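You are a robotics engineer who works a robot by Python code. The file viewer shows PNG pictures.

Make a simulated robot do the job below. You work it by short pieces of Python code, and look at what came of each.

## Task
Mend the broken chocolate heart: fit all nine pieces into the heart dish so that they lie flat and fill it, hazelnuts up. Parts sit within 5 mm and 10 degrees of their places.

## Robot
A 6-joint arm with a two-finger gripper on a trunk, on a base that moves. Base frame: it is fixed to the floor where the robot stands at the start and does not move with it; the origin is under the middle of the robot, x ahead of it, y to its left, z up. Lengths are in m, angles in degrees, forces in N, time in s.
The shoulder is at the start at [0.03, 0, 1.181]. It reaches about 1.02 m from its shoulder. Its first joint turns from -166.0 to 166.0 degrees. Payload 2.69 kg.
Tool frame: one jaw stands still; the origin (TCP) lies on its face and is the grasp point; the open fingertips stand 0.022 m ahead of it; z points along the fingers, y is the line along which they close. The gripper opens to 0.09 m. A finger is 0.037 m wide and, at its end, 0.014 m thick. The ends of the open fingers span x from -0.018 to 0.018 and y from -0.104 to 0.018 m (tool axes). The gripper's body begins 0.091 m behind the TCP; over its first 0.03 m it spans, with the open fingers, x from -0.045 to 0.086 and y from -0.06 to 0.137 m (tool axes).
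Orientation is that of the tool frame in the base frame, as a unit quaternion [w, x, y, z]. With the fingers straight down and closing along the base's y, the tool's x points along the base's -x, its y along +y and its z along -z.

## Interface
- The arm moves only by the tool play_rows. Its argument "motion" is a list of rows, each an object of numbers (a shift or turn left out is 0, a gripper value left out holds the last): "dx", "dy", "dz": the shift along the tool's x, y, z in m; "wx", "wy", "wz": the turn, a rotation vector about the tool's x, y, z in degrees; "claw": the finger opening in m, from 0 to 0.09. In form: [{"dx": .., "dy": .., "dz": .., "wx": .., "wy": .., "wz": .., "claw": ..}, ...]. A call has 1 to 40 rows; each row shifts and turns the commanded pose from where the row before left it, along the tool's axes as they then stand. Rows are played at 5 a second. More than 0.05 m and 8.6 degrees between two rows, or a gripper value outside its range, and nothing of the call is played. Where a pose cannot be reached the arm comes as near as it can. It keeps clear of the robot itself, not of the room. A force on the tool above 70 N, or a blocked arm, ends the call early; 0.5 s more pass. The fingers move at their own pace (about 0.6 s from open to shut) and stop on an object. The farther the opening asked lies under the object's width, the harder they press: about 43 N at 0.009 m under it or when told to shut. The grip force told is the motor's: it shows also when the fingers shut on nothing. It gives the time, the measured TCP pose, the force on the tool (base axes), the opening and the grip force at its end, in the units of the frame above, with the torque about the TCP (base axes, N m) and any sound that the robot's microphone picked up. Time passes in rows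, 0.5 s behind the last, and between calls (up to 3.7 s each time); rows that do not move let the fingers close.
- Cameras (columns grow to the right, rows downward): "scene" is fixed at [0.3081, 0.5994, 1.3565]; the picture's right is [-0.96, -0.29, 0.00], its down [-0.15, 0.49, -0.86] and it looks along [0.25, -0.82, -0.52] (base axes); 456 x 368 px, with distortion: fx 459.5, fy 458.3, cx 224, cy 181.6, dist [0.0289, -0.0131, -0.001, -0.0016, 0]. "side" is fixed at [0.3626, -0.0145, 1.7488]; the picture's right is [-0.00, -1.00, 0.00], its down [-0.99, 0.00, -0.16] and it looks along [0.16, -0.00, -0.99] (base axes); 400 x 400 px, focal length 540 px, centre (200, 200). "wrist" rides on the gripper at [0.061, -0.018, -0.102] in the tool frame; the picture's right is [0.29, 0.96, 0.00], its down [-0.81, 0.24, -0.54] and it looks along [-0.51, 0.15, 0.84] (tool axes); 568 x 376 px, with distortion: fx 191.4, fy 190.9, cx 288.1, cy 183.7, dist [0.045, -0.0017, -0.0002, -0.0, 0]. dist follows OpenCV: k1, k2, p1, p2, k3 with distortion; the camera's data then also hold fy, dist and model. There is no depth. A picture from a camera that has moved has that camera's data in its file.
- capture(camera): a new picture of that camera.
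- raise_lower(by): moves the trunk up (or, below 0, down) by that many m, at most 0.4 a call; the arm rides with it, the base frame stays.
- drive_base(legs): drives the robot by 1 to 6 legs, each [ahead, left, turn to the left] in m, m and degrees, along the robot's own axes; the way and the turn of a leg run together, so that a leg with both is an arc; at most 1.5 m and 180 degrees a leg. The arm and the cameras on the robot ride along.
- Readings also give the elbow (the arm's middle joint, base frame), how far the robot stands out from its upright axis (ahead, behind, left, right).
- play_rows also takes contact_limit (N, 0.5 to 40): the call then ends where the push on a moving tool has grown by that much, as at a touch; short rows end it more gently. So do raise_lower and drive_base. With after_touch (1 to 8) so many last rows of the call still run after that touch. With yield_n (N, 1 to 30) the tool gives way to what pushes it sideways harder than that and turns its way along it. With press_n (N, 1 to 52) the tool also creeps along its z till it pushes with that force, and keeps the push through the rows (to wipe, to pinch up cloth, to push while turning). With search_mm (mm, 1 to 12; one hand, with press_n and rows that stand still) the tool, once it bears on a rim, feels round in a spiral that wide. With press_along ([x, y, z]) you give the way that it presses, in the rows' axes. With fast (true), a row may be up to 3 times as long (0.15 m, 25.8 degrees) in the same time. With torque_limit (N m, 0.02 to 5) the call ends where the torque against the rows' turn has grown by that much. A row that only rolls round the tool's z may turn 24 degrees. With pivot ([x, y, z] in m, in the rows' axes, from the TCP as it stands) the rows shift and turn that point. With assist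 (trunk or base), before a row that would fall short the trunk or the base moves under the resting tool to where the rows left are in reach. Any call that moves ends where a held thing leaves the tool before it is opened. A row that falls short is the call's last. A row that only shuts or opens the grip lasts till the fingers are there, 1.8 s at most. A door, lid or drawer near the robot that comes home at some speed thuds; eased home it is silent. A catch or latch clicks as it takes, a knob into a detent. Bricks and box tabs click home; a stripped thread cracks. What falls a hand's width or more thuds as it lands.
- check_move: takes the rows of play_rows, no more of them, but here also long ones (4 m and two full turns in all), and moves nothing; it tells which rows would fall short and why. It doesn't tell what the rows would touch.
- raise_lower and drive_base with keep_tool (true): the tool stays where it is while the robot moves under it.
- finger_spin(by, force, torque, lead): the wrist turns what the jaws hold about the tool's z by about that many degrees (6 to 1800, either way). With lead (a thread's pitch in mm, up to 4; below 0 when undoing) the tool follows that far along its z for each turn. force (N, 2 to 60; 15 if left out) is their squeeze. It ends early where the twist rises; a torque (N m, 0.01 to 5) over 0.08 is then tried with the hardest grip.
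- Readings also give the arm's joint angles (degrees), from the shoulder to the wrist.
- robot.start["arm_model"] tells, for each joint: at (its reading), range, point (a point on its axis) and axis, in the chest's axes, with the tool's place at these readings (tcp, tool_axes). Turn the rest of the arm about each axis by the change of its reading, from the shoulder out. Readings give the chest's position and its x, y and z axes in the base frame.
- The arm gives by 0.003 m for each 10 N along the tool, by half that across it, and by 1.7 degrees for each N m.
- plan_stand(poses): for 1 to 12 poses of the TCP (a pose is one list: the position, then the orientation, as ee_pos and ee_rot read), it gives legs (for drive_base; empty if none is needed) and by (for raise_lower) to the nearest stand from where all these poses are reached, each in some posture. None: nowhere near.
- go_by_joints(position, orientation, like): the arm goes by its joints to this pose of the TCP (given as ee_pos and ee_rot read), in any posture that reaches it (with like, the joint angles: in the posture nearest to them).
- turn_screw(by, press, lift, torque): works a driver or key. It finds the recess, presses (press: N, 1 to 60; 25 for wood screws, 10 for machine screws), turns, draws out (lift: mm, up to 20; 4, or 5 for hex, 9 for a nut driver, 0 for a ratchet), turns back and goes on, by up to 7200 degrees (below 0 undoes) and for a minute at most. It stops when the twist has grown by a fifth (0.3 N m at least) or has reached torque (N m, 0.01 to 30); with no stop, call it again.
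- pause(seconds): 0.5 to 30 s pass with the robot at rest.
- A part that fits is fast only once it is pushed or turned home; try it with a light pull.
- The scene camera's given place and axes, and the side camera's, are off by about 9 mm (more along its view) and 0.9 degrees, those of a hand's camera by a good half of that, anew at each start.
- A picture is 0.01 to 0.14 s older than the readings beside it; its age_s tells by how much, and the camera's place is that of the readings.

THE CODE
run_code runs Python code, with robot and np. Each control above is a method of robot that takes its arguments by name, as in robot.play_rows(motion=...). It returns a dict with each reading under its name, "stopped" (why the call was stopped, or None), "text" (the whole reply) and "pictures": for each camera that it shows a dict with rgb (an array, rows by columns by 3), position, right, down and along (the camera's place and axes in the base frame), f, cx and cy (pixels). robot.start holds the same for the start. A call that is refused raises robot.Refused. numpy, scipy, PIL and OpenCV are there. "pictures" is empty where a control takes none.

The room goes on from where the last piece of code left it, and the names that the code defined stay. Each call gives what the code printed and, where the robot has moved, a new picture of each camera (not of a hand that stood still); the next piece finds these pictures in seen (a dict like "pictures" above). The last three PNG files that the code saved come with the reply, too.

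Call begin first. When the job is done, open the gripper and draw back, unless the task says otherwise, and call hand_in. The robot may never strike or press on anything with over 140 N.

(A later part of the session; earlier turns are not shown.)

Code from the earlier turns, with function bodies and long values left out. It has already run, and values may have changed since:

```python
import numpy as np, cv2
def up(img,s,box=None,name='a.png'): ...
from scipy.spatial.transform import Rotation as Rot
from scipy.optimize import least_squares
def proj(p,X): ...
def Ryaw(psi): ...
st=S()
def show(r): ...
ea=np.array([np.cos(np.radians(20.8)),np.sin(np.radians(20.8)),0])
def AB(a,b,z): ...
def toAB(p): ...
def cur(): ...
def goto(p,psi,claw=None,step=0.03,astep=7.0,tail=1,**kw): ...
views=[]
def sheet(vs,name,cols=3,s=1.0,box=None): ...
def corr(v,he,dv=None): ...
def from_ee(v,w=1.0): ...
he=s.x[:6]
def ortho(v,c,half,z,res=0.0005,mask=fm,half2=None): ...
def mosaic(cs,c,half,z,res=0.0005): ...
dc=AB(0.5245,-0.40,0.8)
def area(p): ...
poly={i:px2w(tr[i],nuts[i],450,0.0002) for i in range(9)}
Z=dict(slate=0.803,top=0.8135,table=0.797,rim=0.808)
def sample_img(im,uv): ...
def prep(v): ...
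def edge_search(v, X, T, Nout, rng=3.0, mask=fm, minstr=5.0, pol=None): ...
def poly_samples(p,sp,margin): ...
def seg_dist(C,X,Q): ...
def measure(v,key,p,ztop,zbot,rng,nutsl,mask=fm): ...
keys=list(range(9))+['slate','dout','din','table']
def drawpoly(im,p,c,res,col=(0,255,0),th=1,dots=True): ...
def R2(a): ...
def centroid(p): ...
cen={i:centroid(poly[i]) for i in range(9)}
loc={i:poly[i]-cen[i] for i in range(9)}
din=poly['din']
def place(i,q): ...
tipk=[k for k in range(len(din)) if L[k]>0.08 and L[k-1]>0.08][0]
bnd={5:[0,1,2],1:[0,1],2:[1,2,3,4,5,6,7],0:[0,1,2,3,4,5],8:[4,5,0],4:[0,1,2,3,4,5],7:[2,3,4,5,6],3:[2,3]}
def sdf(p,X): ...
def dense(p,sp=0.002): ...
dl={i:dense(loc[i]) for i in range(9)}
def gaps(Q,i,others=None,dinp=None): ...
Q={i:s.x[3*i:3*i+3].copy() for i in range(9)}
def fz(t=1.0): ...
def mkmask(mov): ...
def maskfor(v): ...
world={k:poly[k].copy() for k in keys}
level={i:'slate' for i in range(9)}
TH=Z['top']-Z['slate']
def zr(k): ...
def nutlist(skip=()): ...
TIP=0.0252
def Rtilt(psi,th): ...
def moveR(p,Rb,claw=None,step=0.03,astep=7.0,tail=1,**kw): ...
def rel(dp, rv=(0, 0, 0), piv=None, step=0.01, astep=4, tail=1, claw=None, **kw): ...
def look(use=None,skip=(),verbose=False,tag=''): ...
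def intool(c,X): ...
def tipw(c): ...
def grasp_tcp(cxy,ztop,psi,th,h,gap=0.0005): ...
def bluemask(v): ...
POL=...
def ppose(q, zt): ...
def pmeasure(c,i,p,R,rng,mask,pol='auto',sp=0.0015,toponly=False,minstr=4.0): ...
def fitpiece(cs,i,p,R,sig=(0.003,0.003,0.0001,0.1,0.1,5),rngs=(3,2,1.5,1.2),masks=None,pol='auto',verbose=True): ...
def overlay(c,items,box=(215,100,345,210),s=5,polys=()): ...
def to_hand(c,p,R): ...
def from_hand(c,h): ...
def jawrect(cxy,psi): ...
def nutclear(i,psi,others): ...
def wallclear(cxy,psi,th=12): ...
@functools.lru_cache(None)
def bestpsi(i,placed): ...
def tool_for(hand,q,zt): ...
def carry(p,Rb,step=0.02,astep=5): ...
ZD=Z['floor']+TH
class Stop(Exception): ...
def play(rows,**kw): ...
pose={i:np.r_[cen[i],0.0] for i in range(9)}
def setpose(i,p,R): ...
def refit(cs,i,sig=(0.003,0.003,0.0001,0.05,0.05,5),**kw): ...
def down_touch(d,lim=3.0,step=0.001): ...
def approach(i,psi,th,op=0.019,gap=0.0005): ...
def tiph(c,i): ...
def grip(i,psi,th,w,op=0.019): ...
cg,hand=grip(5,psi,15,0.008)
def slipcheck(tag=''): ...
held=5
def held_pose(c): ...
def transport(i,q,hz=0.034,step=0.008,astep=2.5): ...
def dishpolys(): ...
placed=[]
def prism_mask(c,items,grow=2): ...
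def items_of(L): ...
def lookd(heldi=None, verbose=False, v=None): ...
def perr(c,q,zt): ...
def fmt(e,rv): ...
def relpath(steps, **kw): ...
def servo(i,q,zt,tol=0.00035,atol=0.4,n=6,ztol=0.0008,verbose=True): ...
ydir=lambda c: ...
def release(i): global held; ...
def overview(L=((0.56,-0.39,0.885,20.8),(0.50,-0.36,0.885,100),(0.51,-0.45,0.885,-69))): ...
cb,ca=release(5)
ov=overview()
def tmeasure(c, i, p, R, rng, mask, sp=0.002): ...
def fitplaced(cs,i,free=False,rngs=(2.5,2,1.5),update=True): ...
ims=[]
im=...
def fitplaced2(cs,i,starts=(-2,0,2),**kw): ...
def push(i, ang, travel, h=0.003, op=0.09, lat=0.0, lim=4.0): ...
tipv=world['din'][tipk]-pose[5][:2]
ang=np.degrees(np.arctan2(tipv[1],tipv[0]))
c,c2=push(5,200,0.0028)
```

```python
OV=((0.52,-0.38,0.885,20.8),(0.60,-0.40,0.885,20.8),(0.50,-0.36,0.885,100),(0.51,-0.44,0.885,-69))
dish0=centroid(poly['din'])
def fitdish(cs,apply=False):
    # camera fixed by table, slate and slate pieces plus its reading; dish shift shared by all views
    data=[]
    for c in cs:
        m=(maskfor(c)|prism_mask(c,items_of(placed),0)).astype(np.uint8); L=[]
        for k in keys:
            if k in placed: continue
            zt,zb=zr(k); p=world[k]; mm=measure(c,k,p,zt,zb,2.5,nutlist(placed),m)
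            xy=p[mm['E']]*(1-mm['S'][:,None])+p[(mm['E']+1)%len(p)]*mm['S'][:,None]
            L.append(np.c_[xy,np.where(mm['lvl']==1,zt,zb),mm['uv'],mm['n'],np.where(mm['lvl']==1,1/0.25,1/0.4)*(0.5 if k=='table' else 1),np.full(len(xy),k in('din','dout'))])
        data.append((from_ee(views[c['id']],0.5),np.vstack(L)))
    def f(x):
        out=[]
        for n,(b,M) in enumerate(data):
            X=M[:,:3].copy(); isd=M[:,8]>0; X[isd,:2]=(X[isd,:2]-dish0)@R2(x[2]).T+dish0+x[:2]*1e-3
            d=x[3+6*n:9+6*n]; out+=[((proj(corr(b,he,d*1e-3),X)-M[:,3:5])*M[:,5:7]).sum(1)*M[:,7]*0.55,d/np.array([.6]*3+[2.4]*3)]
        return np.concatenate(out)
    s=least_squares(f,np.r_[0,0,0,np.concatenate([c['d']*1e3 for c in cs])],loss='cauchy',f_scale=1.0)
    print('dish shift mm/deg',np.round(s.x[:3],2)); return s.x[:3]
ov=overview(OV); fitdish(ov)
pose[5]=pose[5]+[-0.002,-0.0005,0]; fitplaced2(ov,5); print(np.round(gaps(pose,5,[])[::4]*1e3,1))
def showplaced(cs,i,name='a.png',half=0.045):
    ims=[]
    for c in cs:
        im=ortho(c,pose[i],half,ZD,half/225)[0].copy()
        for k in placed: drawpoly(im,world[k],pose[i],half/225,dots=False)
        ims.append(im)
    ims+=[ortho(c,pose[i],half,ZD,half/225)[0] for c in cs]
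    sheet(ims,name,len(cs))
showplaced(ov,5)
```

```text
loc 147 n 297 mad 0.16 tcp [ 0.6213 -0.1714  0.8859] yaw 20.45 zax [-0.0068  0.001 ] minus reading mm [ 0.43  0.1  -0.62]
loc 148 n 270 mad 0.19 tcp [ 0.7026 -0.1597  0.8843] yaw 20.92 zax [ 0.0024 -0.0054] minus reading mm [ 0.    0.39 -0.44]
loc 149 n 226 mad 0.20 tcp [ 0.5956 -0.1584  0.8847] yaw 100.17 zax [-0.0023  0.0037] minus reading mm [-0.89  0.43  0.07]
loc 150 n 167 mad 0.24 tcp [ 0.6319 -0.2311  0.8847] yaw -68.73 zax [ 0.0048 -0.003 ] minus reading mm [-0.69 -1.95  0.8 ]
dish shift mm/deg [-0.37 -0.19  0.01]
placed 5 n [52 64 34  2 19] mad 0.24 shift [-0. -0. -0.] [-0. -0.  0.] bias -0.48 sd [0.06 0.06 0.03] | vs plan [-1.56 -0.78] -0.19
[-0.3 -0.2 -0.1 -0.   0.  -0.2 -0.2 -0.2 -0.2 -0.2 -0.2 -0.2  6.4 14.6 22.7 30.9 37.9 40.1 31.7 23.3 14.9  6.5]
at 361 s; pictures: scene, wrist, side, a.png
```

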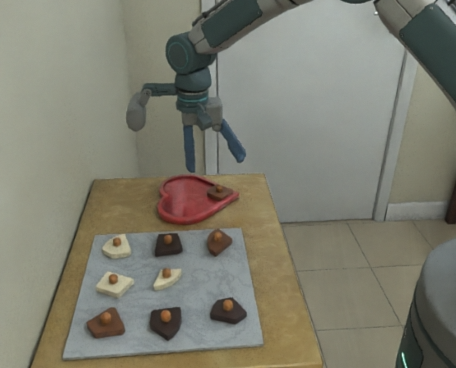

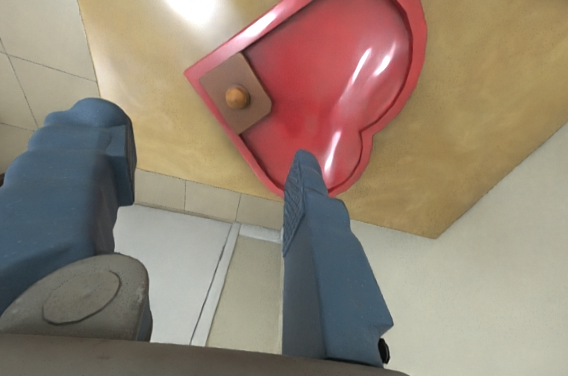

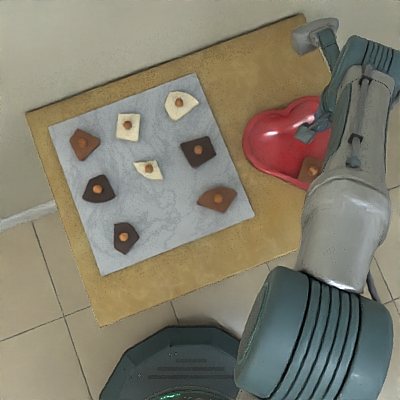

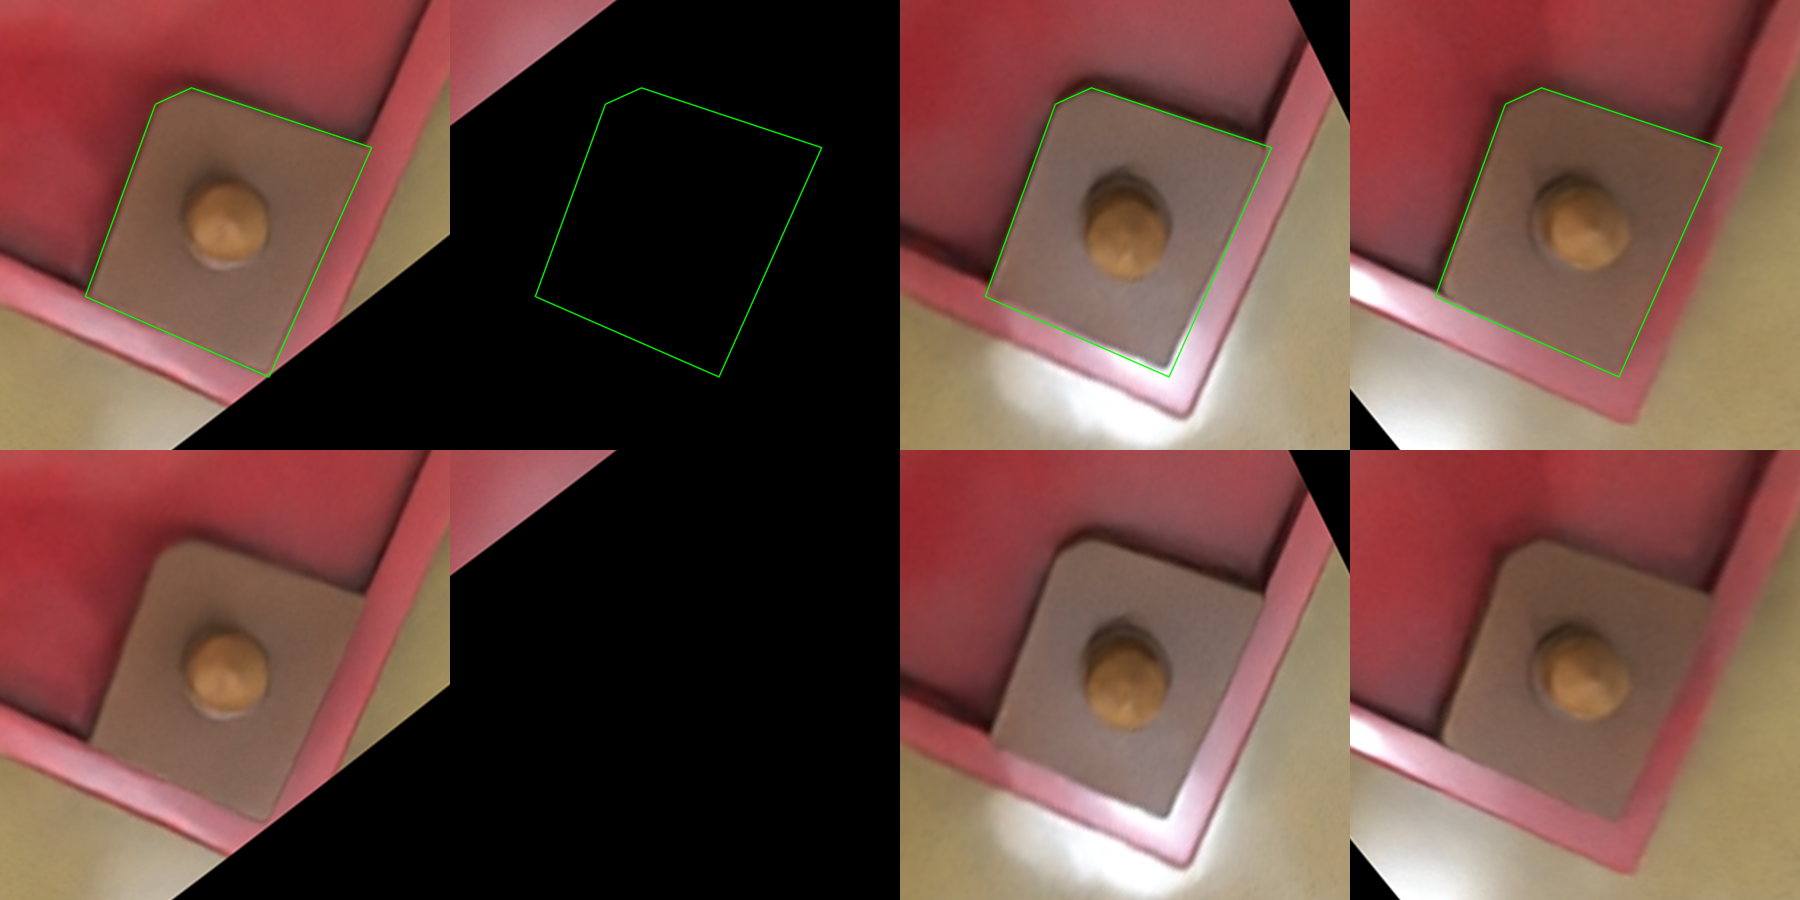

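```python
old=[lookd(v=views[j]) for j in (136,137,138)]; s_old=fitdish(old); s_new=fitdish(ov)
def movedish(s):
    global din,dish0
    for k in('din','dout'): world[k]=(world[k]-dish0)@R2(s[2]).T+dish0+s[:2]*1e-3
    for i in range(9): Q[i]=np.r_[R2(s[2])@(Q[i][:2]-dish0)+dish0+s[:2]*1e-3,Q[i][2]+s[2]]
    din=world['din']; dish0=centroid(din)
movedish(s_new)
ov=[lookd(v=views[c['id']]) for c in ov]; fitplaced2(ov,5,(0,)); print(np.round(gaps(pose,5,[])[::4]*1e3,1))
Qn={i:Q[i].copy() for i in range(9)}
def replan(wall=0.35):
    free=[i for i in range(9) if i not in placed]
    for i in placed: Q[i]=pose[i].copy()
    def f(x):
        q=dict(Q); 
        for n,i in enumerate(free): q[i]=x[3*n:3*n+3]
        out=[]
        for i in free:
            X=dl[i]@R2(q[i][2]).T+q[i][:2]
            gw=-sdf(din,X)*1e3; gp=np.min([sdf(place(k,q[k]),X) for k in range(9) if k!=i],0)*1e3
            out+=[np.where(wallside[i],(gw-wall)*np.where(gw<wall,4,1.5),0),np.where(wallside[i],0,np.minimum(gp-2.5,0)*np.abs(np.minimum(gp-2.5,0))**0.5)]
        return np.concatenate(out)
    s=least_squares(f,np.concatenate([Q[i] for i in free]),x_scale=[.001,.001,1]*len(free))
    for n,i in enumerate(free): Q[i]=s.x[3*n:3*n+3].copy()
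    for i in free:
        X=dl[i]@R2(Q[i][2]).T+Q[i][:2]
        g={k:sdf(place(k,Q[k]),X).min()*1e3 for k in range(9) if k!=i}
        print(i,Q[i],'wall %.2f'%((-sdf(din,X)).min()*1e3),{k:round(float(v),1) for k,v in g.items() if v<5})
wallside={}
for i in range(9):
    E,_=poly_samples(loc[i],0.002,0.0005); wallside[i]=np.isin(E,bnd[i][:-1]) if i in bnd else np.zeros(len(E),bool)
replan()
def jawrect(cxy,psi):
    R=Ryaw(psi); c=np.array([(0.019,-0.043,0),(0.019,0.029,0),(-0.019,0.029,0),(-0.019,-0.043,0)])@R.T
    f=c[:,:2]+np.array(cxy)[:2]; return f if area(f)>0 else f[::-1]
order=[5,1,2,0,8,4,7,3,6]
for n,i in enumerate(order[1:],1):
    print('piece',i,'turn %.0f'%Q[i][2],' '.join('%d:(%d,%d)'%(ps,1e3*nutclear(i,ps+Q[i][2],order[:n]),1e3*min(wallclear(cen[i],ps,15),wallclear(Q[i][:2],ps+Q[i][2],15))) for ps in (range(-100,141,10) if i not in(0,3,6) else range(0,45,4)) if -130<ps+Q[i][2]<130 and wallclear(cen[i],ps,15)>0.005))
```

```text
dish shift mm/deg [ 0.13 -0.01  0.05]
dish shift mm/deg [-0.37 -0.19  0.01]
placed 5 n [53 62 34  2 19] mad 0.21 shift [-0.  0. -0.] [-0. -0. -0.] bias -0.47 sd [0.06 0.06 0.03] | vs plan [-1.58 -0.75] -0.20
[-0.3 -0.2 -0.1 -0.1 -0.  -0.2 -0.2 -0.2 -0.2 -0.2 -0.2 -0.2  6.4 14.6 22.7 30.9 37.9 40.1 31.7 23.3 14.9  6.5]
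0 [ 0.6778 -0.2107 49.261 ] wall 0.21 {1: 3.0, 2: 2.0, 6: 2.5, 8: 1.9}
1 [   0.6227   -0.2435 -130.5597] wall -0.21 {0: 3.0, 2: 1.9, 5: 1.9, 6: 1.6}
2 [  0.6724  -0.2528 -70.1509] wall -0.07 {0: 2.0, 1: 1.9}
3 [   0.5881   -0.1794 -109.3208] wall 0.30 {5: 1.8, 6: 2.0, 7: 2.0}
4 [  0.6536  -0.1315 -99.819 ] wall 0.12 {7: 1.9, 8: 1.8}
6 [  0.6267  -0.1982 -70.1613] wall 28.33 {0: 2.5, 1: 1.6, 3: 2.0, 5: 1.9, 7: 1.1, 8: 1.7}
7 [  0.6134  -0.1387 -57.2458] wall -0.08 {3: 2.0, 4: 1.9, 6: 1.0, 8: 1.8}
8 [ 0.6562 -0.1673 -3.7967] wall -0.08 {0: 1.9, 4: 1.8, 6: 1.7, 7: 1.8}
piece 1 turn -131 10:(2,118) 20:(2,122) 30:(1,112) 40:(0,102) 50:(1,93) 60:(8,85) 70:(14,78) 80:(20,72) 90:(23,67) 100:(26,65) 110:(26,64) 120:(25,64) 130:(23,67) 140:(18,71)
piece 2 turn -70 -50:(-2,102) -40:(0,93) -30:(0,88) -20:(0,87) -10:(-3,89) 0:(0,95) 10:(6,90) 20:(12,87) 30:(17,88) 40:(21,92) 50:(23,100) 60:(23,112) 70:(23,126) 80:(20,144) 90:(17,148) 100:(12,138) 110:(8,128) 120:(8,119) 130:(11,111) 140:(13,103)
piece 0 turn 49 0:(8,6) 4:(10,13) 8:(11,20) 12:(12,27) 16:(13,31) 20:(14,27) 24:(15,23) 28:(15,19) 32:(15,15) 36:(15,11) 40:(15,8)
piece 8 turn -4 -100:(10,74) -90:(15,72) -80:(18,73) -70:(21,77) -60:(21,77) -50:(21,72) -40:(19,72) -30:(15,75) -20:(10,82) -10:(4,92) 0:(-2,106) 10:(-5,122) 20:(-2,136) 30:(-2,126) 40:(-2,116) 50:(-4,107) 60:(-2,98) 70:(4,91) 80:(10,84) 90:(15,79) 100:(18,76) 110:(21,74) 120:(21,74) 130:(21,76)
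piece 4 turn -100 -30:(0,68) -20:(3,76) -10:(6,68) 0:(8,63) 10:(9,61) 20:(9,64) 30:(8,70) 40:(5,64) 50:(2,61) 60:(-1,62) 70:(-6,67) 80:(-11,73) 90:(-15,69) 100:(-14,66) 110:(-14,65) 120:(-15,66) 130:(-10,68) 140:(-5,72)
piece 7 turn -57 -70:(3,73) -60:(0,68) -50:(0,65) -40:(2,66) -30:(3,70) -20:(4,79) -10:(3,90) 0:(1,103) 10:(-1,101) 20:(1,103) 30:(5,109) 40:(9,106) 50:(12,97) 60:(13,89) 70:(8,81) 80:(1,76) 90:(-3,71) 100:(0,68) 110:(0,67) 120:(-1,68) 130:(-7,71) 140:(-11,75)
piece 3 turn -109 0:(20,14) 4:(19,20) 8:(18,27) 12:(17,35) 16:(15,39) 20:(13,35) 24:(11,31) 28:(9,27) 32:(8,23) 36:(6,19) 40:(6,15) 44:(5,11)
piece 6 turn -70 0:(1,15) 4:(2,21) 8:(4,28) 12:(4,36) 16:(5,40) 20:(5,36) 24:(3,32) 28:(1,28) 32:(-1,24) 36:(-4,20) 40:(-7,16) 44:(-8,12)
at 361 s; pictures: none, as the robot has not moved
```

```python
def pmeasure2(c,i,p,R,rng,mask):
    L=loc[i]; E,Sx=poly_samples(L,0.001,0.0012); A=L[E];B=L[(E+1)%len(L)]
    xy=A+(B-A)*Sx[:,None]; T=(B-A)/np.linalg.norm(B-A,axis=1)[:,None]; No=np.c_[T[:,1],-T[:,0]]
    cl=R.T@(c['position']-p); facing=((cl[:2]-xy)*No).sum(1)/cl[2]
    Xl=np.c_[xy,np.where(facing>0,-TH,0)]; keep=np.ones(len(E),bool)
    for dz in(0.003,0.011): keep&=seg_dist(cl,Xl,np.array([0,0,dz]))>0.009
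    ok,uv,n,b=edge_search(c,Xl@R.T+p,np.c_[T,0*Sx]@R.T,np.c_[No,0*Sx]@R.T,rng,mask,3.5,POL[i])
    return ok&keep,Xl,uv,n,E
def diff_fit(cA,cB,i,init):
    pA,RA=ppose(pose[i],zr(i)[0]); okA,XA,uA,nA,E=pmeasure2(cA,i,pA,RA,1.6,bluemask(cA))
    rA=((proj(cA,XA@RA.T+pA)-uA)*nA).sum(1); x=np.array(init,float); mB=bluemask(cB)
    for rng in (2,1.6,1.6):
        okB,XB,uB,nB,_=pmeasure2(cB,i,*ppose(x,zr(i)[0]),rng,mB); ok=okA&okB
        def f(x):
            p,R=ppose(x,zr(i)[0]); return np.r_[(((proj(cB,XB@R.T+p)-uB)*nB).sum(1)-rA)[ok]/0.15,(x-init)/[0.001,0.001,2]]
        s=least_squares(f,x,x_scale=[.001,.001,1],loss='cauchy'); x=s.x
    print('  diff fit n',np.bincount(E[ok],minlength=len(loc[i])),'mad %.2f'%np.median(np.abs(s.fun[:-3]*0.15)),'moved',np.round((x-pose[i])*[1e3,1e3,1],2),' abs fit moved',np.round((init-pose[i])*[1e3,1e3,1],2))
    return x
def approach(i,psi,th,op=0.019,gap=0.0003):
    zt=zr(i)[0]; lk=lambda: lookd() if i in placed else look(skip=placed+[i])
    tp,Rg=grasp_tcp(pose[i][:2],zt,psi,th,0.024,gap)
    p0=cur()[0]
    if p0[2]<tp[2]+0.015: rel([0,0,tp[2]+0.02-p0[2]])
    play([dict(claw=op)])
    if toAB(tp)[0]>0.6:
        carry(tp+[0,0,0.02]-ea*0.09,Rg,0.03,7); moveR(tp+[0,0,0.01],Rg,step=0.01,contact_limit=6)
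    else: carry(tp+[0,0,0.02],Rg,0.03,7)
    moveR(tp,Rg,claw=op,step=0.01,astep=3); show(st.last)
    c=lk()
    if i not in placed: fitpiece(c,i,*ppose(pose[i],zt),sig=(0.001,0.001,0.0001,0.05,0.05,1.5))
    for h in (0.016,0.004):
        tp,Rg=grasp_tcp(pose[i][:2],zt,psi,th,h,gap)
        rel(tp-c['tp'],step=0.004,contact_limit=4.5); c=lk()
    for k in range(3):
        e=tp-c['tp']
        if np.linalg.norm(e[:2])<0.0006: break
        u=np.array([0,0,0.0014]); relpath([(np.r_[e[:2],0]+u,np.zeros(3),np.zeros(3)),(-u,np.zeros(3),np.zeros(3))]); c=lk()
    print('approach err mm',np.round((tp-c['tp'])*1e3,2))
    return c
def grip(i,psi,th=15,w=0.008,op=0.019):
    global hand,held
    lk=lambda: look(skip=placed+[i])
    cA=approach(i,psi,th,op)
    t=down_touch(0.007); c=lk(); print('touched',t,'tip h %.2f'%tiph(c,i))
    if tiph(c,i)>2.2: t=down_touch(0.004); c=lk(); print('again',t,'tip h %.2f'%tiph(c,i))
    play([dict(claw=0.0155),{},{}])
    t=down_touch(0.003); F=fz(0.6); c=lk(); print('touched',t,'tip h %.2f'%tiph(c,i),F)
    play([dict(claw=w),{},{},{}]); F=fz(0.6); c=lk(); print('tip h %.2f'%tiph(c,i),'w',st.last['width'],'g',st.last['grasp_force'],'F',F)
    p,R=fitpiece(c,i,*ppose(pose[i],zr(i)[0]),sig=(0.002,0.002,0.0001,0.05,0.05,2),rngs=(4,3,2,1.5))
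    qa=np.r_[p[:2],np.degrees(np.arctan2(R[1,0],R[0,0]))]
    qd=diff_fit(cA,c,i,qa); q=np.r_[(qa[:2]+qd[:2])/2,0.25*qa[2]+0.75*qd[2]]
    hand=to_hand(c,*ppose(q,zr(i)[0])); held=i; print('in hand mm',hand[0]*1e3)
    return cA,c
def slipcheck(tag=''):
    c=look(skip=placed+[held]); print(tag,'w',st.last['width'],'g',st.last['grasp_force'],end=' '); fitpiece(c,held,*from_hand(c,hand),sig=(.002,.002,.001,3,3,3)); return c
def liftcheck():
    rel([0,0,0.004],step=0.002); c1=slipcheck('lift')
    rel([0.004,0.004,0],step=0.006); rel([-0.004,-0.004,0],step=0.006); c2=slipcheck('wiggle'); return c1,c2
cA,cg=grip(1,100); c1,c2=liftcheck()
sheet([overlay(cA,items_of([1]),s=4,box=(205,90,355,220)),overlay(cg,[(1,*held_pose(cg))],s=4,box=(205,90,355,220)),overlay(c2,[(1,*held_pose(c2))],s=4,box=(205,90,355,220))],'a.png',3)
```

```text
pos [ 0.6072 -0.0221  0.8641] yaw 100.31 zax [-0.2553 -0.0428 -0.9659] F [0.7, 0.1, 0.0] w 0.0186 g 0.1 J [1.0, 44.8, 0.0, 82.9, -3.0, 66.9, -99.7] stop None
piece 1 n 65 edges [ 9 16  0 16 24] mad 0.13 shift mm [ 0.3   0.02 -0.  ] deg [ 0.    0.   -0.38] sd [0.12 0.08 0.1 ] [0.05 0.05 0.35]
approach err mm [-0.09 -0.42 -0.08]
  touch: stopped in row 8: 
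touched True tip h 1.09
  touch: stopped in row 3: 
touched True tip h 0.65 [0.2 1.2 1.6]
tip h 1.03 w 0.0128 g 24.5 F [ 0.4 -0.6  2.3]
piece 1 n 46 edges [ 0 12  0 10 24] mad 0.14 shift mm [-1.12 -0.25  0.04] deg [0.01 0.   0.19] sd [0.16 0.09 0.1 ] [0.05 0.05 0.38]
  diff fit n [ 1 18  0 15 36] mad 0.17 moved [-1.56 -0.19  0.36]  abs fit moved [-1.12 -0.25  0.19]
in hand mm [ 0.4002 -9.1937 23.7674]
lift w 0.0128 g 24.5 piece 1 n 43 edges [ 1 13  0 11 18] mad 0.13 shift mm [ 0.22 -0.64  0.51] deg [ 1.16 -0.5   1.01] sd [0.38 0.15 0.62] [1.14 1.87 0.8 ]
wiggle w 0.0128 g 23.9 piece 1 n 45 edges [ 4 13  0 10 18] mad 0.12 shift mm [ 0.7  -0.37  1.03] deg [ 0.51 -1.1  -0.24] sd [0.31 0.15 0.5 ] [1.03 1.77 0.77]
at 386 s; pictures: scene, wrist, side, a.png
```

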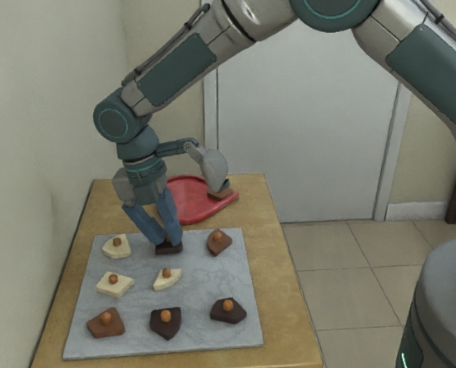

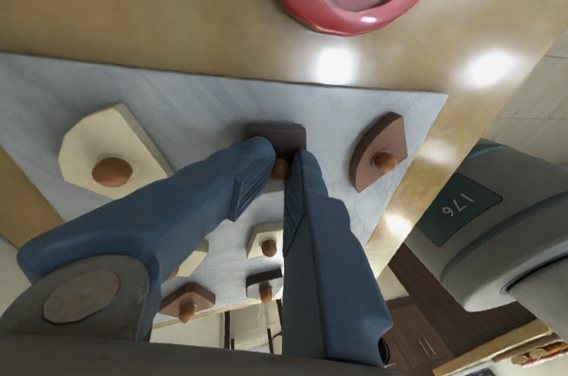

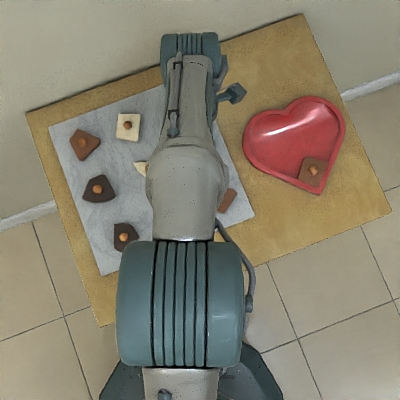

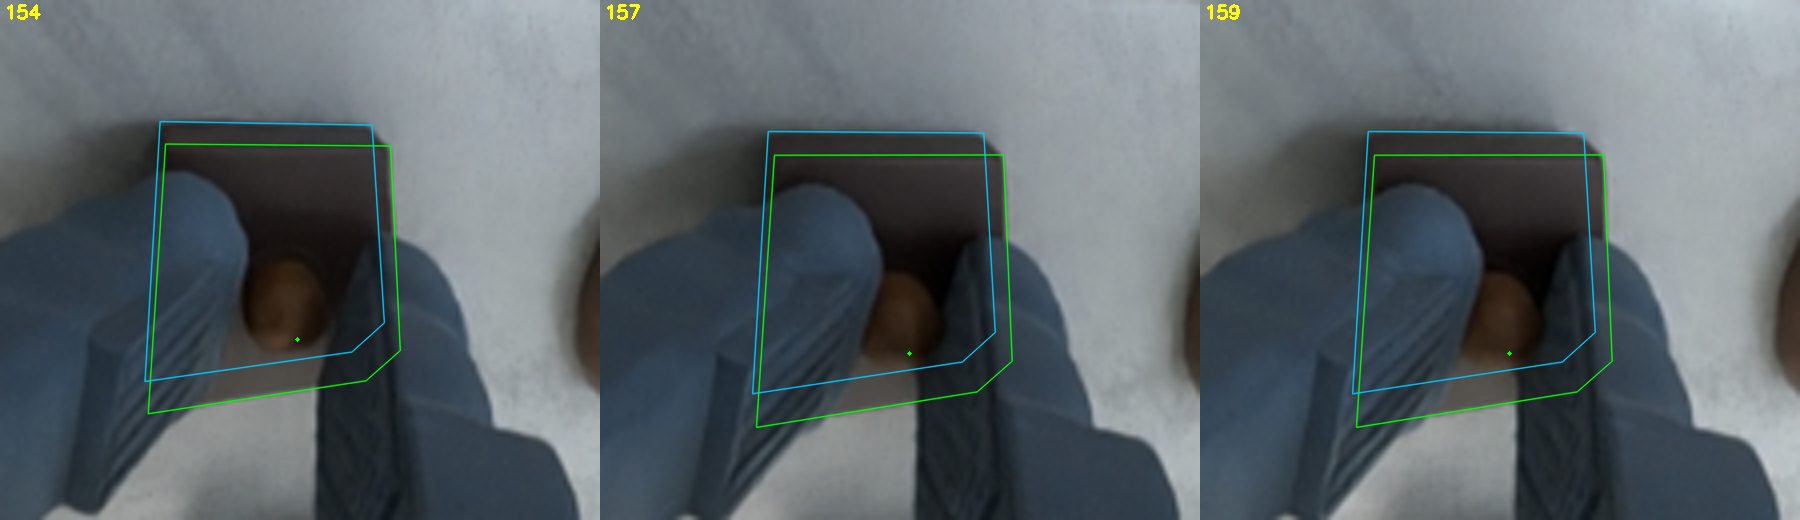

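```python
def mingap(i,q,wall=True):
    X=dl[i]@R2(q[2]).T+q[:2]; G=[sdf(world[k],X).min() for k in placed if k!=i]
    if wall: G.append((-sdf(din,X)).min())
    return min(G+[0.01])
def best_off(i,q,rmax=0.003,cap=0.002,wall=True):
    g=np.arange(-rmax,rmax+1e-9,0.0002); best=None
    for dx in g:
        for dy in g:
            r=np.hypot(dx,dy)
            if r>rmax: continue
            m=mingap(i,q+[dx,dy,0],wall); s=min(m,cap)-0.05*r
            if best is None or s>best[0]: best=(s,q+[dx,dy,0],m)
    return best[1],best[2]
def lower_in(i,shift=0.0012):
    tR=tool_for(hand,Q[i],ZD)[1]; y=tR[:2,1]/np.linalg.norm(tR[:2,1])
    qa=Q[i]+np.r_[y*shift,0]
    if mingap(i,qa)<0.0005: qa,_=best_off(i,qa,0.0016,0.0005)
    qo,m=best_off(i,qa); print('aim',(qa-Q[i])*1e3,'gap %.2f'%(mingap(i,qa)*1e3),'lowering offset',(qo-Q[i])*1e3,'gap %.2f'%(m*1e3))
    return qa,qo
def putdown(i,qa,qo):
    c,e,rv=servo(i,qo,ZD+0.024,tol=0.001,ztol=0.002,n=2)
    c,e,rv=servo(i,qo,ZD+0.0145,tol=0.0005,n=4)
    c0=c; rel(np.r_[0,0,e[2]-0.0125],step=0.0015,contact_limit=3.5); F=fz(0.6)
    c=lookd(i); e,rv,_=perr(c,qo,ZD+0.002); print('lowered',fmt(e,rv),F,'w',st.last['width'])
    if e[2]<-0.0015: return False,c0,c
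    c,e,rv=servo(i,qa,ZD+0.0015)
    t=down_touch(0.005); F=fz(0.6); c=lookd(i); e,rv,_=perr(c,qa,ZD); print('down',t,fmt(e,rv),F,'mad %.2f'%c['mad'])
    return abs(e[2])<0.0013,c0,c
def showheld(cs,i,name='a.png',box=(195,80,375,235),s=4.5):
    pl=dishpolys()+[(world[k],ZD,(255,0,255)) for k in placed if k!=i]
    sheet([overlay(c,[(i,*held_pose(c))],box=box,s=s,polys=pl) for c in cs]+[overlay(c,[],box=box,s=s) for c in cs],name,len(cs))
qa,qo=lower_in(1); transport(1,qo)
ok,c0,c=putdown(1,qa,qo); print(ok); showheld([c0,c],1)
```

```text
aim [0.6096 1.0336 0.    ] gap 0.94 lowering offset [1.0096 2.0336 0.    ] gap 2.01
pos [ 0.6261 -0.2387  0.8739] yaw -30.54 zax [ 0.1376  0.2255 -0.9645] F [0.6, -0.7, -0.1] w 0.0128 g 24.4 J [27.6, 43.4, 0.0, 83.6, 19.1, 53.4, -8.6] stop None
   servo 0 err mm [ 0.64  1.15 -9.11] deg [0.14 0.2  0.03] n 121 F [0.1, 0.0, -0.7]
   servo 1 err mm [-0.07  0.27 -0.41] deg [0.21 0.32 0.05] n 117 F [0.4, 1.3, 0.5]
   servo 0 err mm [-0.2   0.29 -9.85] deg [ 0.18  0.31 -0.  ] n 118 F [1.0, 0.1, 0.4]
   servo 1 err mm [0.02 0.25 0.85] deg [0.16 0.18 0.03] n 125 F [0.3, 0.1, -0.4]
   servo 2 err mm [-0.49  0.33 -0.28] deg [0.14 0.25 0.03] n 126 F [-0.5, 0.3, 0.0]
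   servo 3 err mm [ 0.64 -0.13  0.  ] deg [0.13 0.32 0.  ] n 119 F [-0.4, -0.7, -0.3]
   servo 4 err mm [-0.63  0.16 -0.13] deg [0.11 0.2  0.07] n 126 F [-0.1, -0.5, -0.2]
lowered err mm [ 0.98 -0.28 -0.62] deg [0.39 0.26 0.31] [ 0.8  1.  -0.2] w 0.0128
   servo 0 err mm [ 0.63 -1.28 -1.13] deg [0.39 0.28 0.33] n 122 F [-0.3, -1.2, -0.6]
   servo 1 err mm [-1.31  0.03  1.13] deg [ 0.08  0.16 -0.53] n 120 F [0.0, -0.9, -0.1]
   servo 2 err mm [ 0.04  0.17 -0.35] deg [-0.11  0.11 -0.08] n 117 F [0.7, 1.4, -0.4]
  touch: stopped in row 5: 
down True err mm [ 0.37  0.19 -0.13] deg [-0.07  0.14 -0.  ] [ 0.5  0.9 -0.9] mad 0.30
True
at 419 s; pictures: scene, wrist, side, a.png
```

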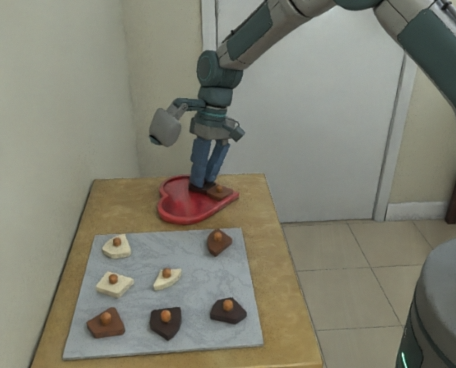

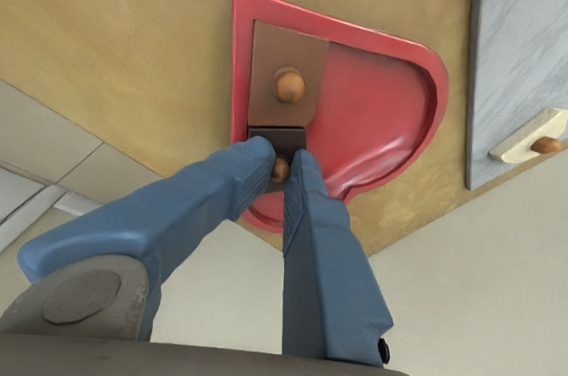

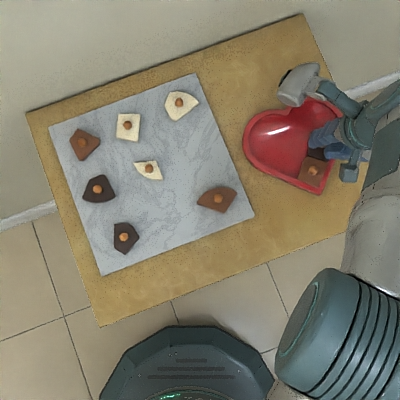

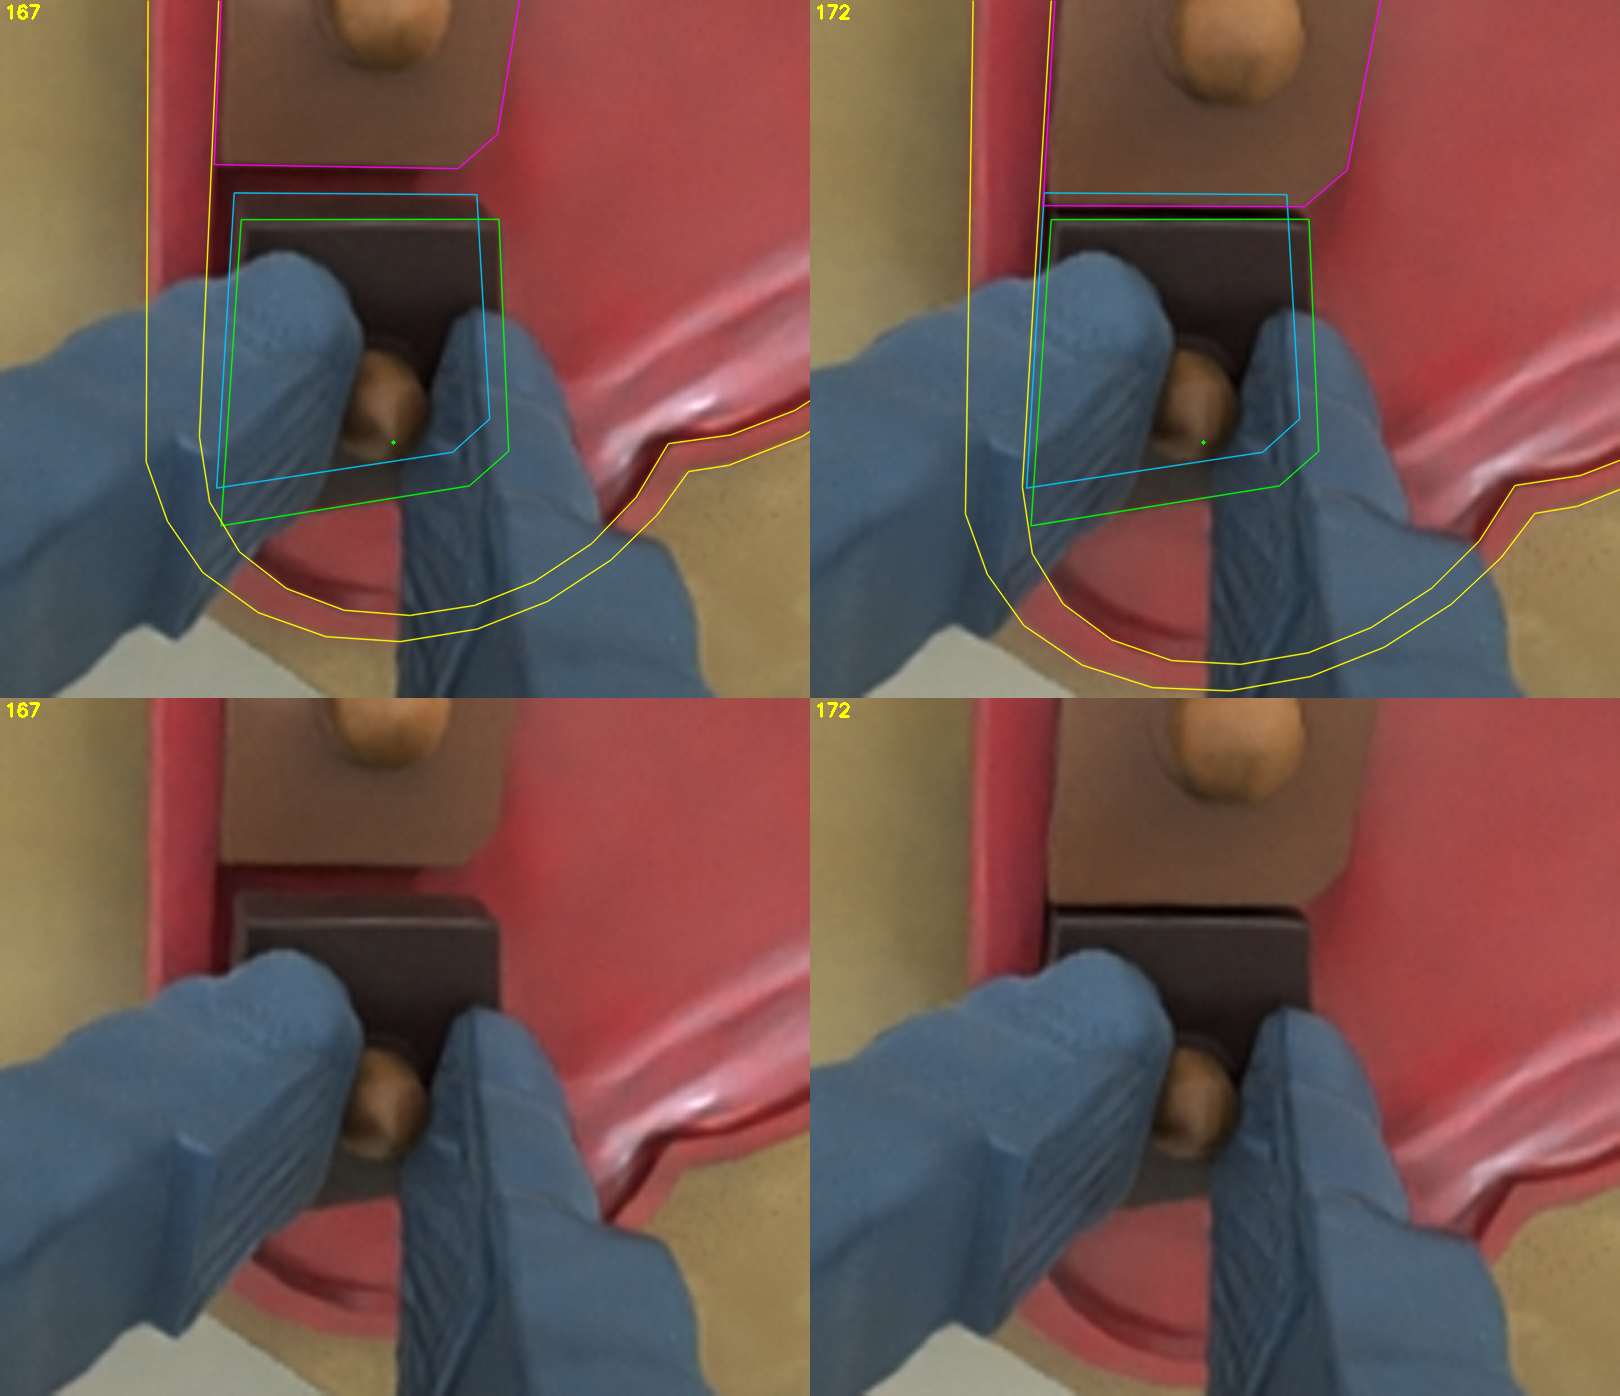

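```python
def report(ov,L=None):
    s=fitdish(ov)
    if np.hypot(s[0],s[1])>0.3 or abs(s[2])>0.25:
        movedish(s); print('dish pose updated'); ov=[lookd(v=views[c['id']]) for c in ov]
    for i in (L or placed): fitplaced2(ov,i,(-1.5,0,1.5) if i==placed[-1] else (0,))
    for i in placed:
        X=dl[i]@R2(pose[i][2]).T+pose[i][:2]; gw=(-sdf(din,X))[wallside[i]]*1e3
        g={k:sdf(world[k],X).min()*1e3 for k in placed if k!=i}
        print(' ',i,'wall',np.round([gw.min(),gw.mean()],2) if len(gw) else '',{k:round(float(v),1) for k,v in g.items() if v<5})
    im=mosaic(ov,dc,0.1,ZD,0.0002); im2=im.copy()
    for k in range(9): drawpoly(im2,world[k] if k in placed else place(k,Q[k]),dc,0.0002,(0,255,0) if k in placed else (0,255,255),dots=False)
    sheet([im,im2],'b.png',2,0.9)
    return ov
def finish(i):
    cb,ca=release(i); y=ydir(cb); pose[i]=pose[i]-np.r_[y*0.0011,0]; world[i]=place(i,pose[i]); print('expected vs plan',(pose[i]-Q[i])*[1e3,1e3,1])
    return report(overview(OV))
OV=((0.52,-0.38,0.885,20.8),(0.585,-0.42,0.885,20.8),(0.52,-0.36,0.885,100),(0.52,-0.45,0.885,-69))
ov=finish(1)
```

```text
opened 0.0176 [-0.4  0.6  1.1]
expected vs plan [-0.3286 -0.0908 -0.0019]
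loc 175 n 227 mad 0.16 tcp [ 0.6216 -0.1703  0.8854] yaw 20.68 zax [-0.0035 -0.0042] minus reading mm [-0.07  0.1   0.56]
loc 176 n 208 mad 0.16 tcp [ 0.6962 -0.1852  0.8852] yaw 20.65 zax [ 0.0016 -0.0067] minus reading mm [0.62 0.34 0.12]
loc 177 n 185 mad 0.16 tcp [ 0.6144 -0.1508  0.8855] yaw 99.78 zax [0.002  0.0035] minus reading mm [-0.62  0.11 -0.63]
loc 178 n 149 mad 0.18 tcp [ 0.6458 -0.2369  0.8859] yaw -68.39 zax [0.0029 0.0022] minus reading mm [-0.44 -0.92  0.44]
dish shift mm/deg [-0.17 -0.16 -0.08]
placed 5 n [53 65 34  2 19] mad 0.25 shift [ 0.  0. -0.] [ 0. -0. -0.] bias -0.45 sd [0.05 0.06 0.03] | vs plan [0.09 0.14] -0.26
placed 1 n [60 61  9 20 17] mad 0.27 shift [-0. -0.  0.] [-0. -0.  0.] bias -0.21 sd [0.07 0.07 0.03] | vs plan [-0.6   0.16] -0.29
  5 wall [-0.18 -0.08] {1: 1.3}
  1 wall [-0.33  0.17] {5: 1.3}
at 439 s; pictures: scene, wrist, side, b.png
```

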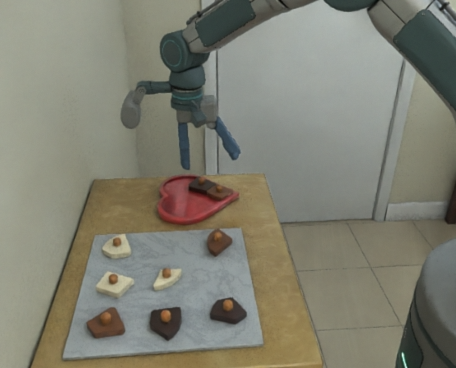

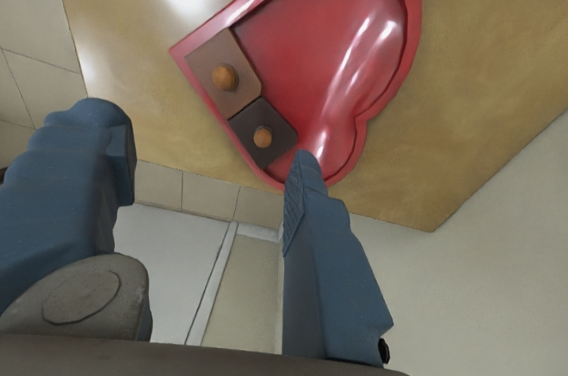

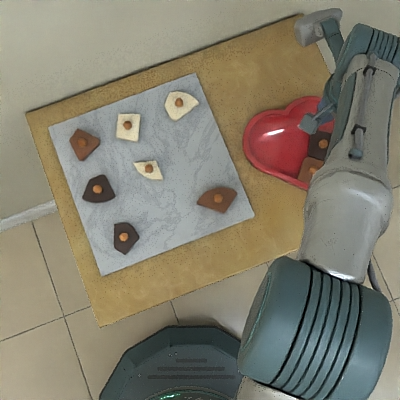

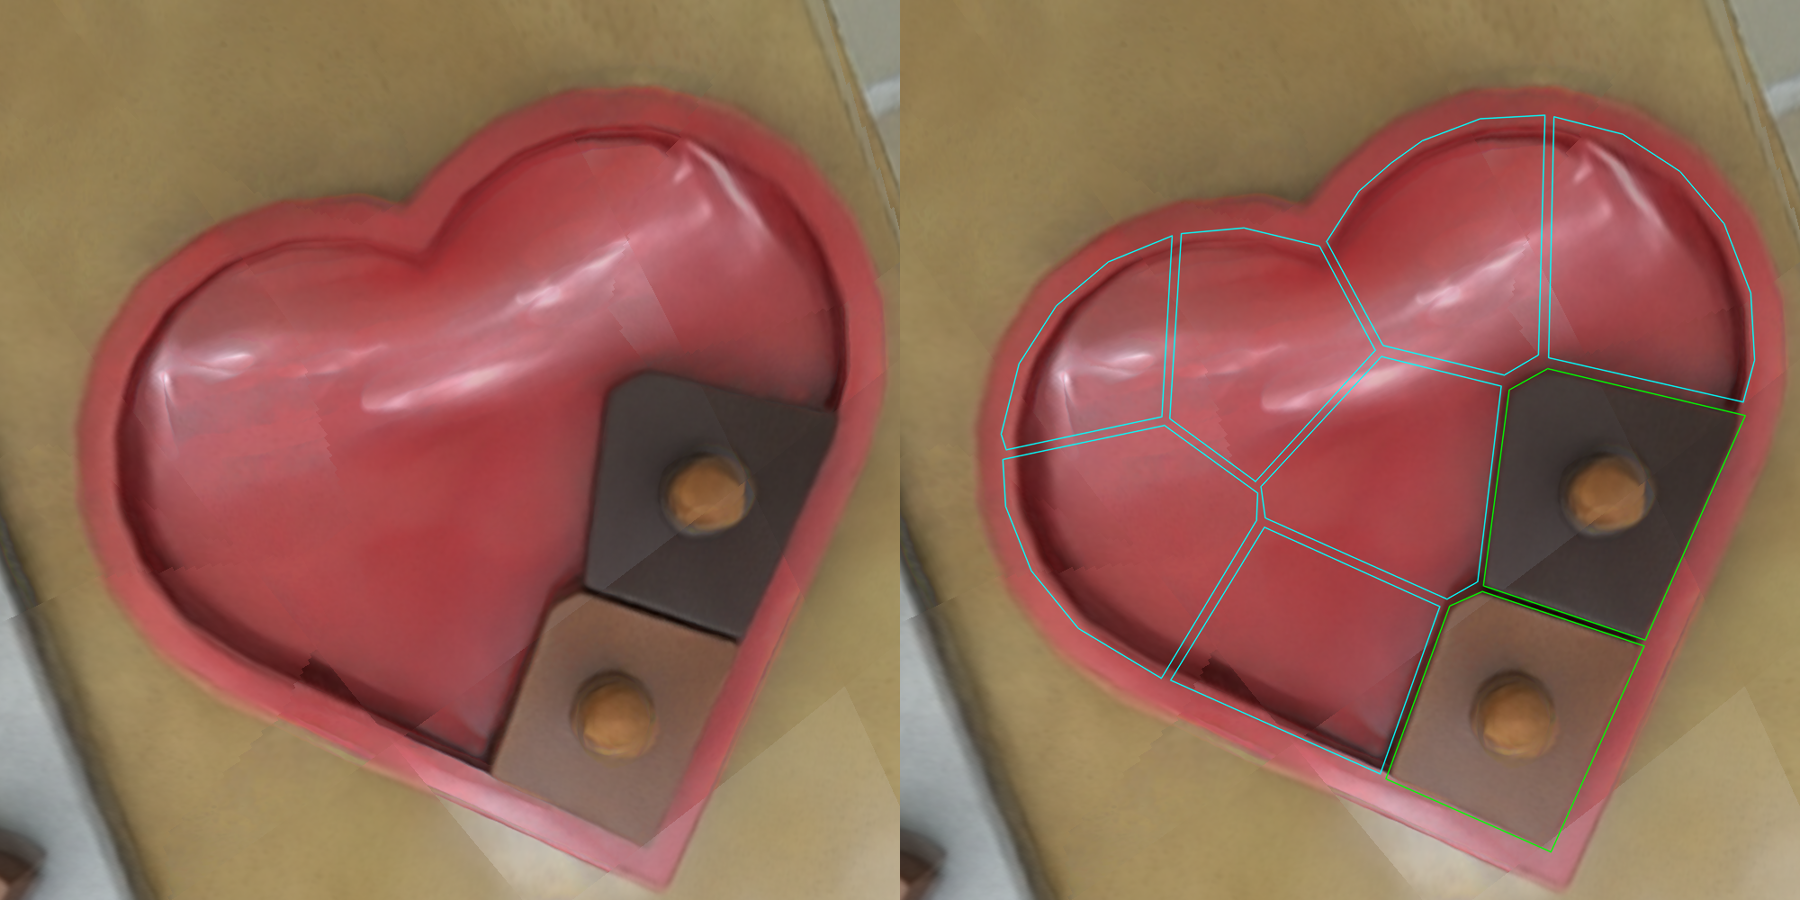

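```python
def servo(i,q,zt,tol=0.00035,atol=0.4,n=6,ztol=0.0008,verbose=True):
    for k in range(n+1):
        c=lookd(i); e,rv,piv=perr(c,q,zt)
        if verbose: print('   servo',k,fmt(e,rv),'n',c['n'],'F',st.last['ft_force'])
        if (np.linalg.norm(e[:2])<tol and abs(rv[2])<atol and abs(e[2])<ztol) or k==n: break
        if abs(rv[2])<atol*0.7: rv[2]=0
        if np.linalg.norm(rv[:2])<0.6: rv[:2]=0
        if k>0 and np.linalg.norm(e)<0.0015: e=e*0.6; rv=rv*0.7
        if np.linalg.norm(e)<0.0013:
            u=np.array([0,0,0.0014]); relpath([(e+u,rv,piv),(-u,np.zeros(3),piv)],contact_limit=6)
        else: relpath([(e,rv,piv)],contact_limit=6)
    return c,e,rv
def showgrip(i,cA,cg,c2):
    b=(200,85,360,225); sheet([overlay(cA,items_of([i]),s=3.7,box=b),overlay(cg,[(i,*held_pose(cg))],s=3.7,box=b),overlay(c2,[(i,*held_pose(c2))],s=3.7,box=b)],'a.png',3)
replan()
cA,cg=grip(2,55); c1,c2=liftcheck(); showgrip(2,cA,cg,c2)
```

```text
0 [ 0.678  -0.211  48.5599] wall 0.16 {1: 3.5, 2: 2.2, 6: 2.6, 8: 2.1}
2 [  0.6719  -0.2531 -71.053 ] wall 0.05 {0: 2.2, 1: 2.0}
3 [   0.5881   -0.1792 -109.3517] wall 0.32 {5: 1.7, 6: 2.0, 7: 2.0}
4 [   0.6537   -0.1316 -100.0937] wall 0.14 {7: 2.0, 8: 1.8}
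6 [  0.6266  -0.1983 -70.3173] wall 28.48 {0: 2.6, 1: 1.3, 3: 2.0, 5: 1.6, 7: 1.3, 8: 1.7}
7 [  0.6135  -0.1387 -57.4537] wall -0.08 {3: 2.0, 4: 2.0, 6: 1.2, 8: 1.8}
8 [ 0.6562 -0.1675 -4.0454] wall -0.06 {0: 2.1, 4: 1.8, 6: 1.7, 7: 1.8}
pos [ 0.52   -0.0535  0.8646] yaw 55.04 zax [-0.2084  0.1509 -0.9663] F [-0.2, 0.0, 0.5] w 0.0185 g 0.0 J [9.4, 34.4, 0.0, 102.9, 8.0, 56.3, -69.7] stop None
piece 2 n 63 edges [28  1  2  0  0  9  5 18] mad 0.13 shift mm [ 0.15 -0.47 -0.02] deg [-0.   0.   1.2] sd [0.11 0.1  0.1 ] [0.05 0.05 0.27]
approach err mm [ 0.14 -0.43  0.54]
  touch: stopped in row 8: 
touched True tip h 0.66
  touch: stopped in row 3: 
touched True tip h 0.25 [0.  1.  0.9]
tip h 0.68 w 0.0127 g 25.7 F [-0.5  1.3  2.9]
piece 2 n 44 edges [28  1  0  0  1  9  0  5] mad 0.07 shift mm [ 0.09 -0.15  0.01] deg [-0.   -0.    1.87] sd [0.14 0.12 0.1 ] [0.05 0.05 0.26]
  diff fit n [42  0  0  0  2 13  0  7] mad 0.09 moved [-0.32  0.16  1.52]  abs fit moved [ 0.09 -0.15  1.87]
in hand mm [-0.1945 -9.6166 23.3112]
lift w 0.0127 g 25.7 piece 2 n 48 edges [28  5  0  0  0  9  1  5] mad 0.07 shift mm [ 0.39 -0.38  0.38] deg [-1.38 -0.32 -0.04] sd [0.22 0.21 0.44] [1.37 2.08 0.82]
wiggle w 0.0127 g 25.2 piece 2 n 48 edges [28  4  0  0  1  9  1  5] mad 0.08 shift mm [ 0.37 -0.34  0.3 ] deg [-1.38 -0.7  -0.15] sd [0.23 0.22 0.45] [1.4  2.04 0.79]
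at 463 s; pictures: scene, wrist, side, a.png
```

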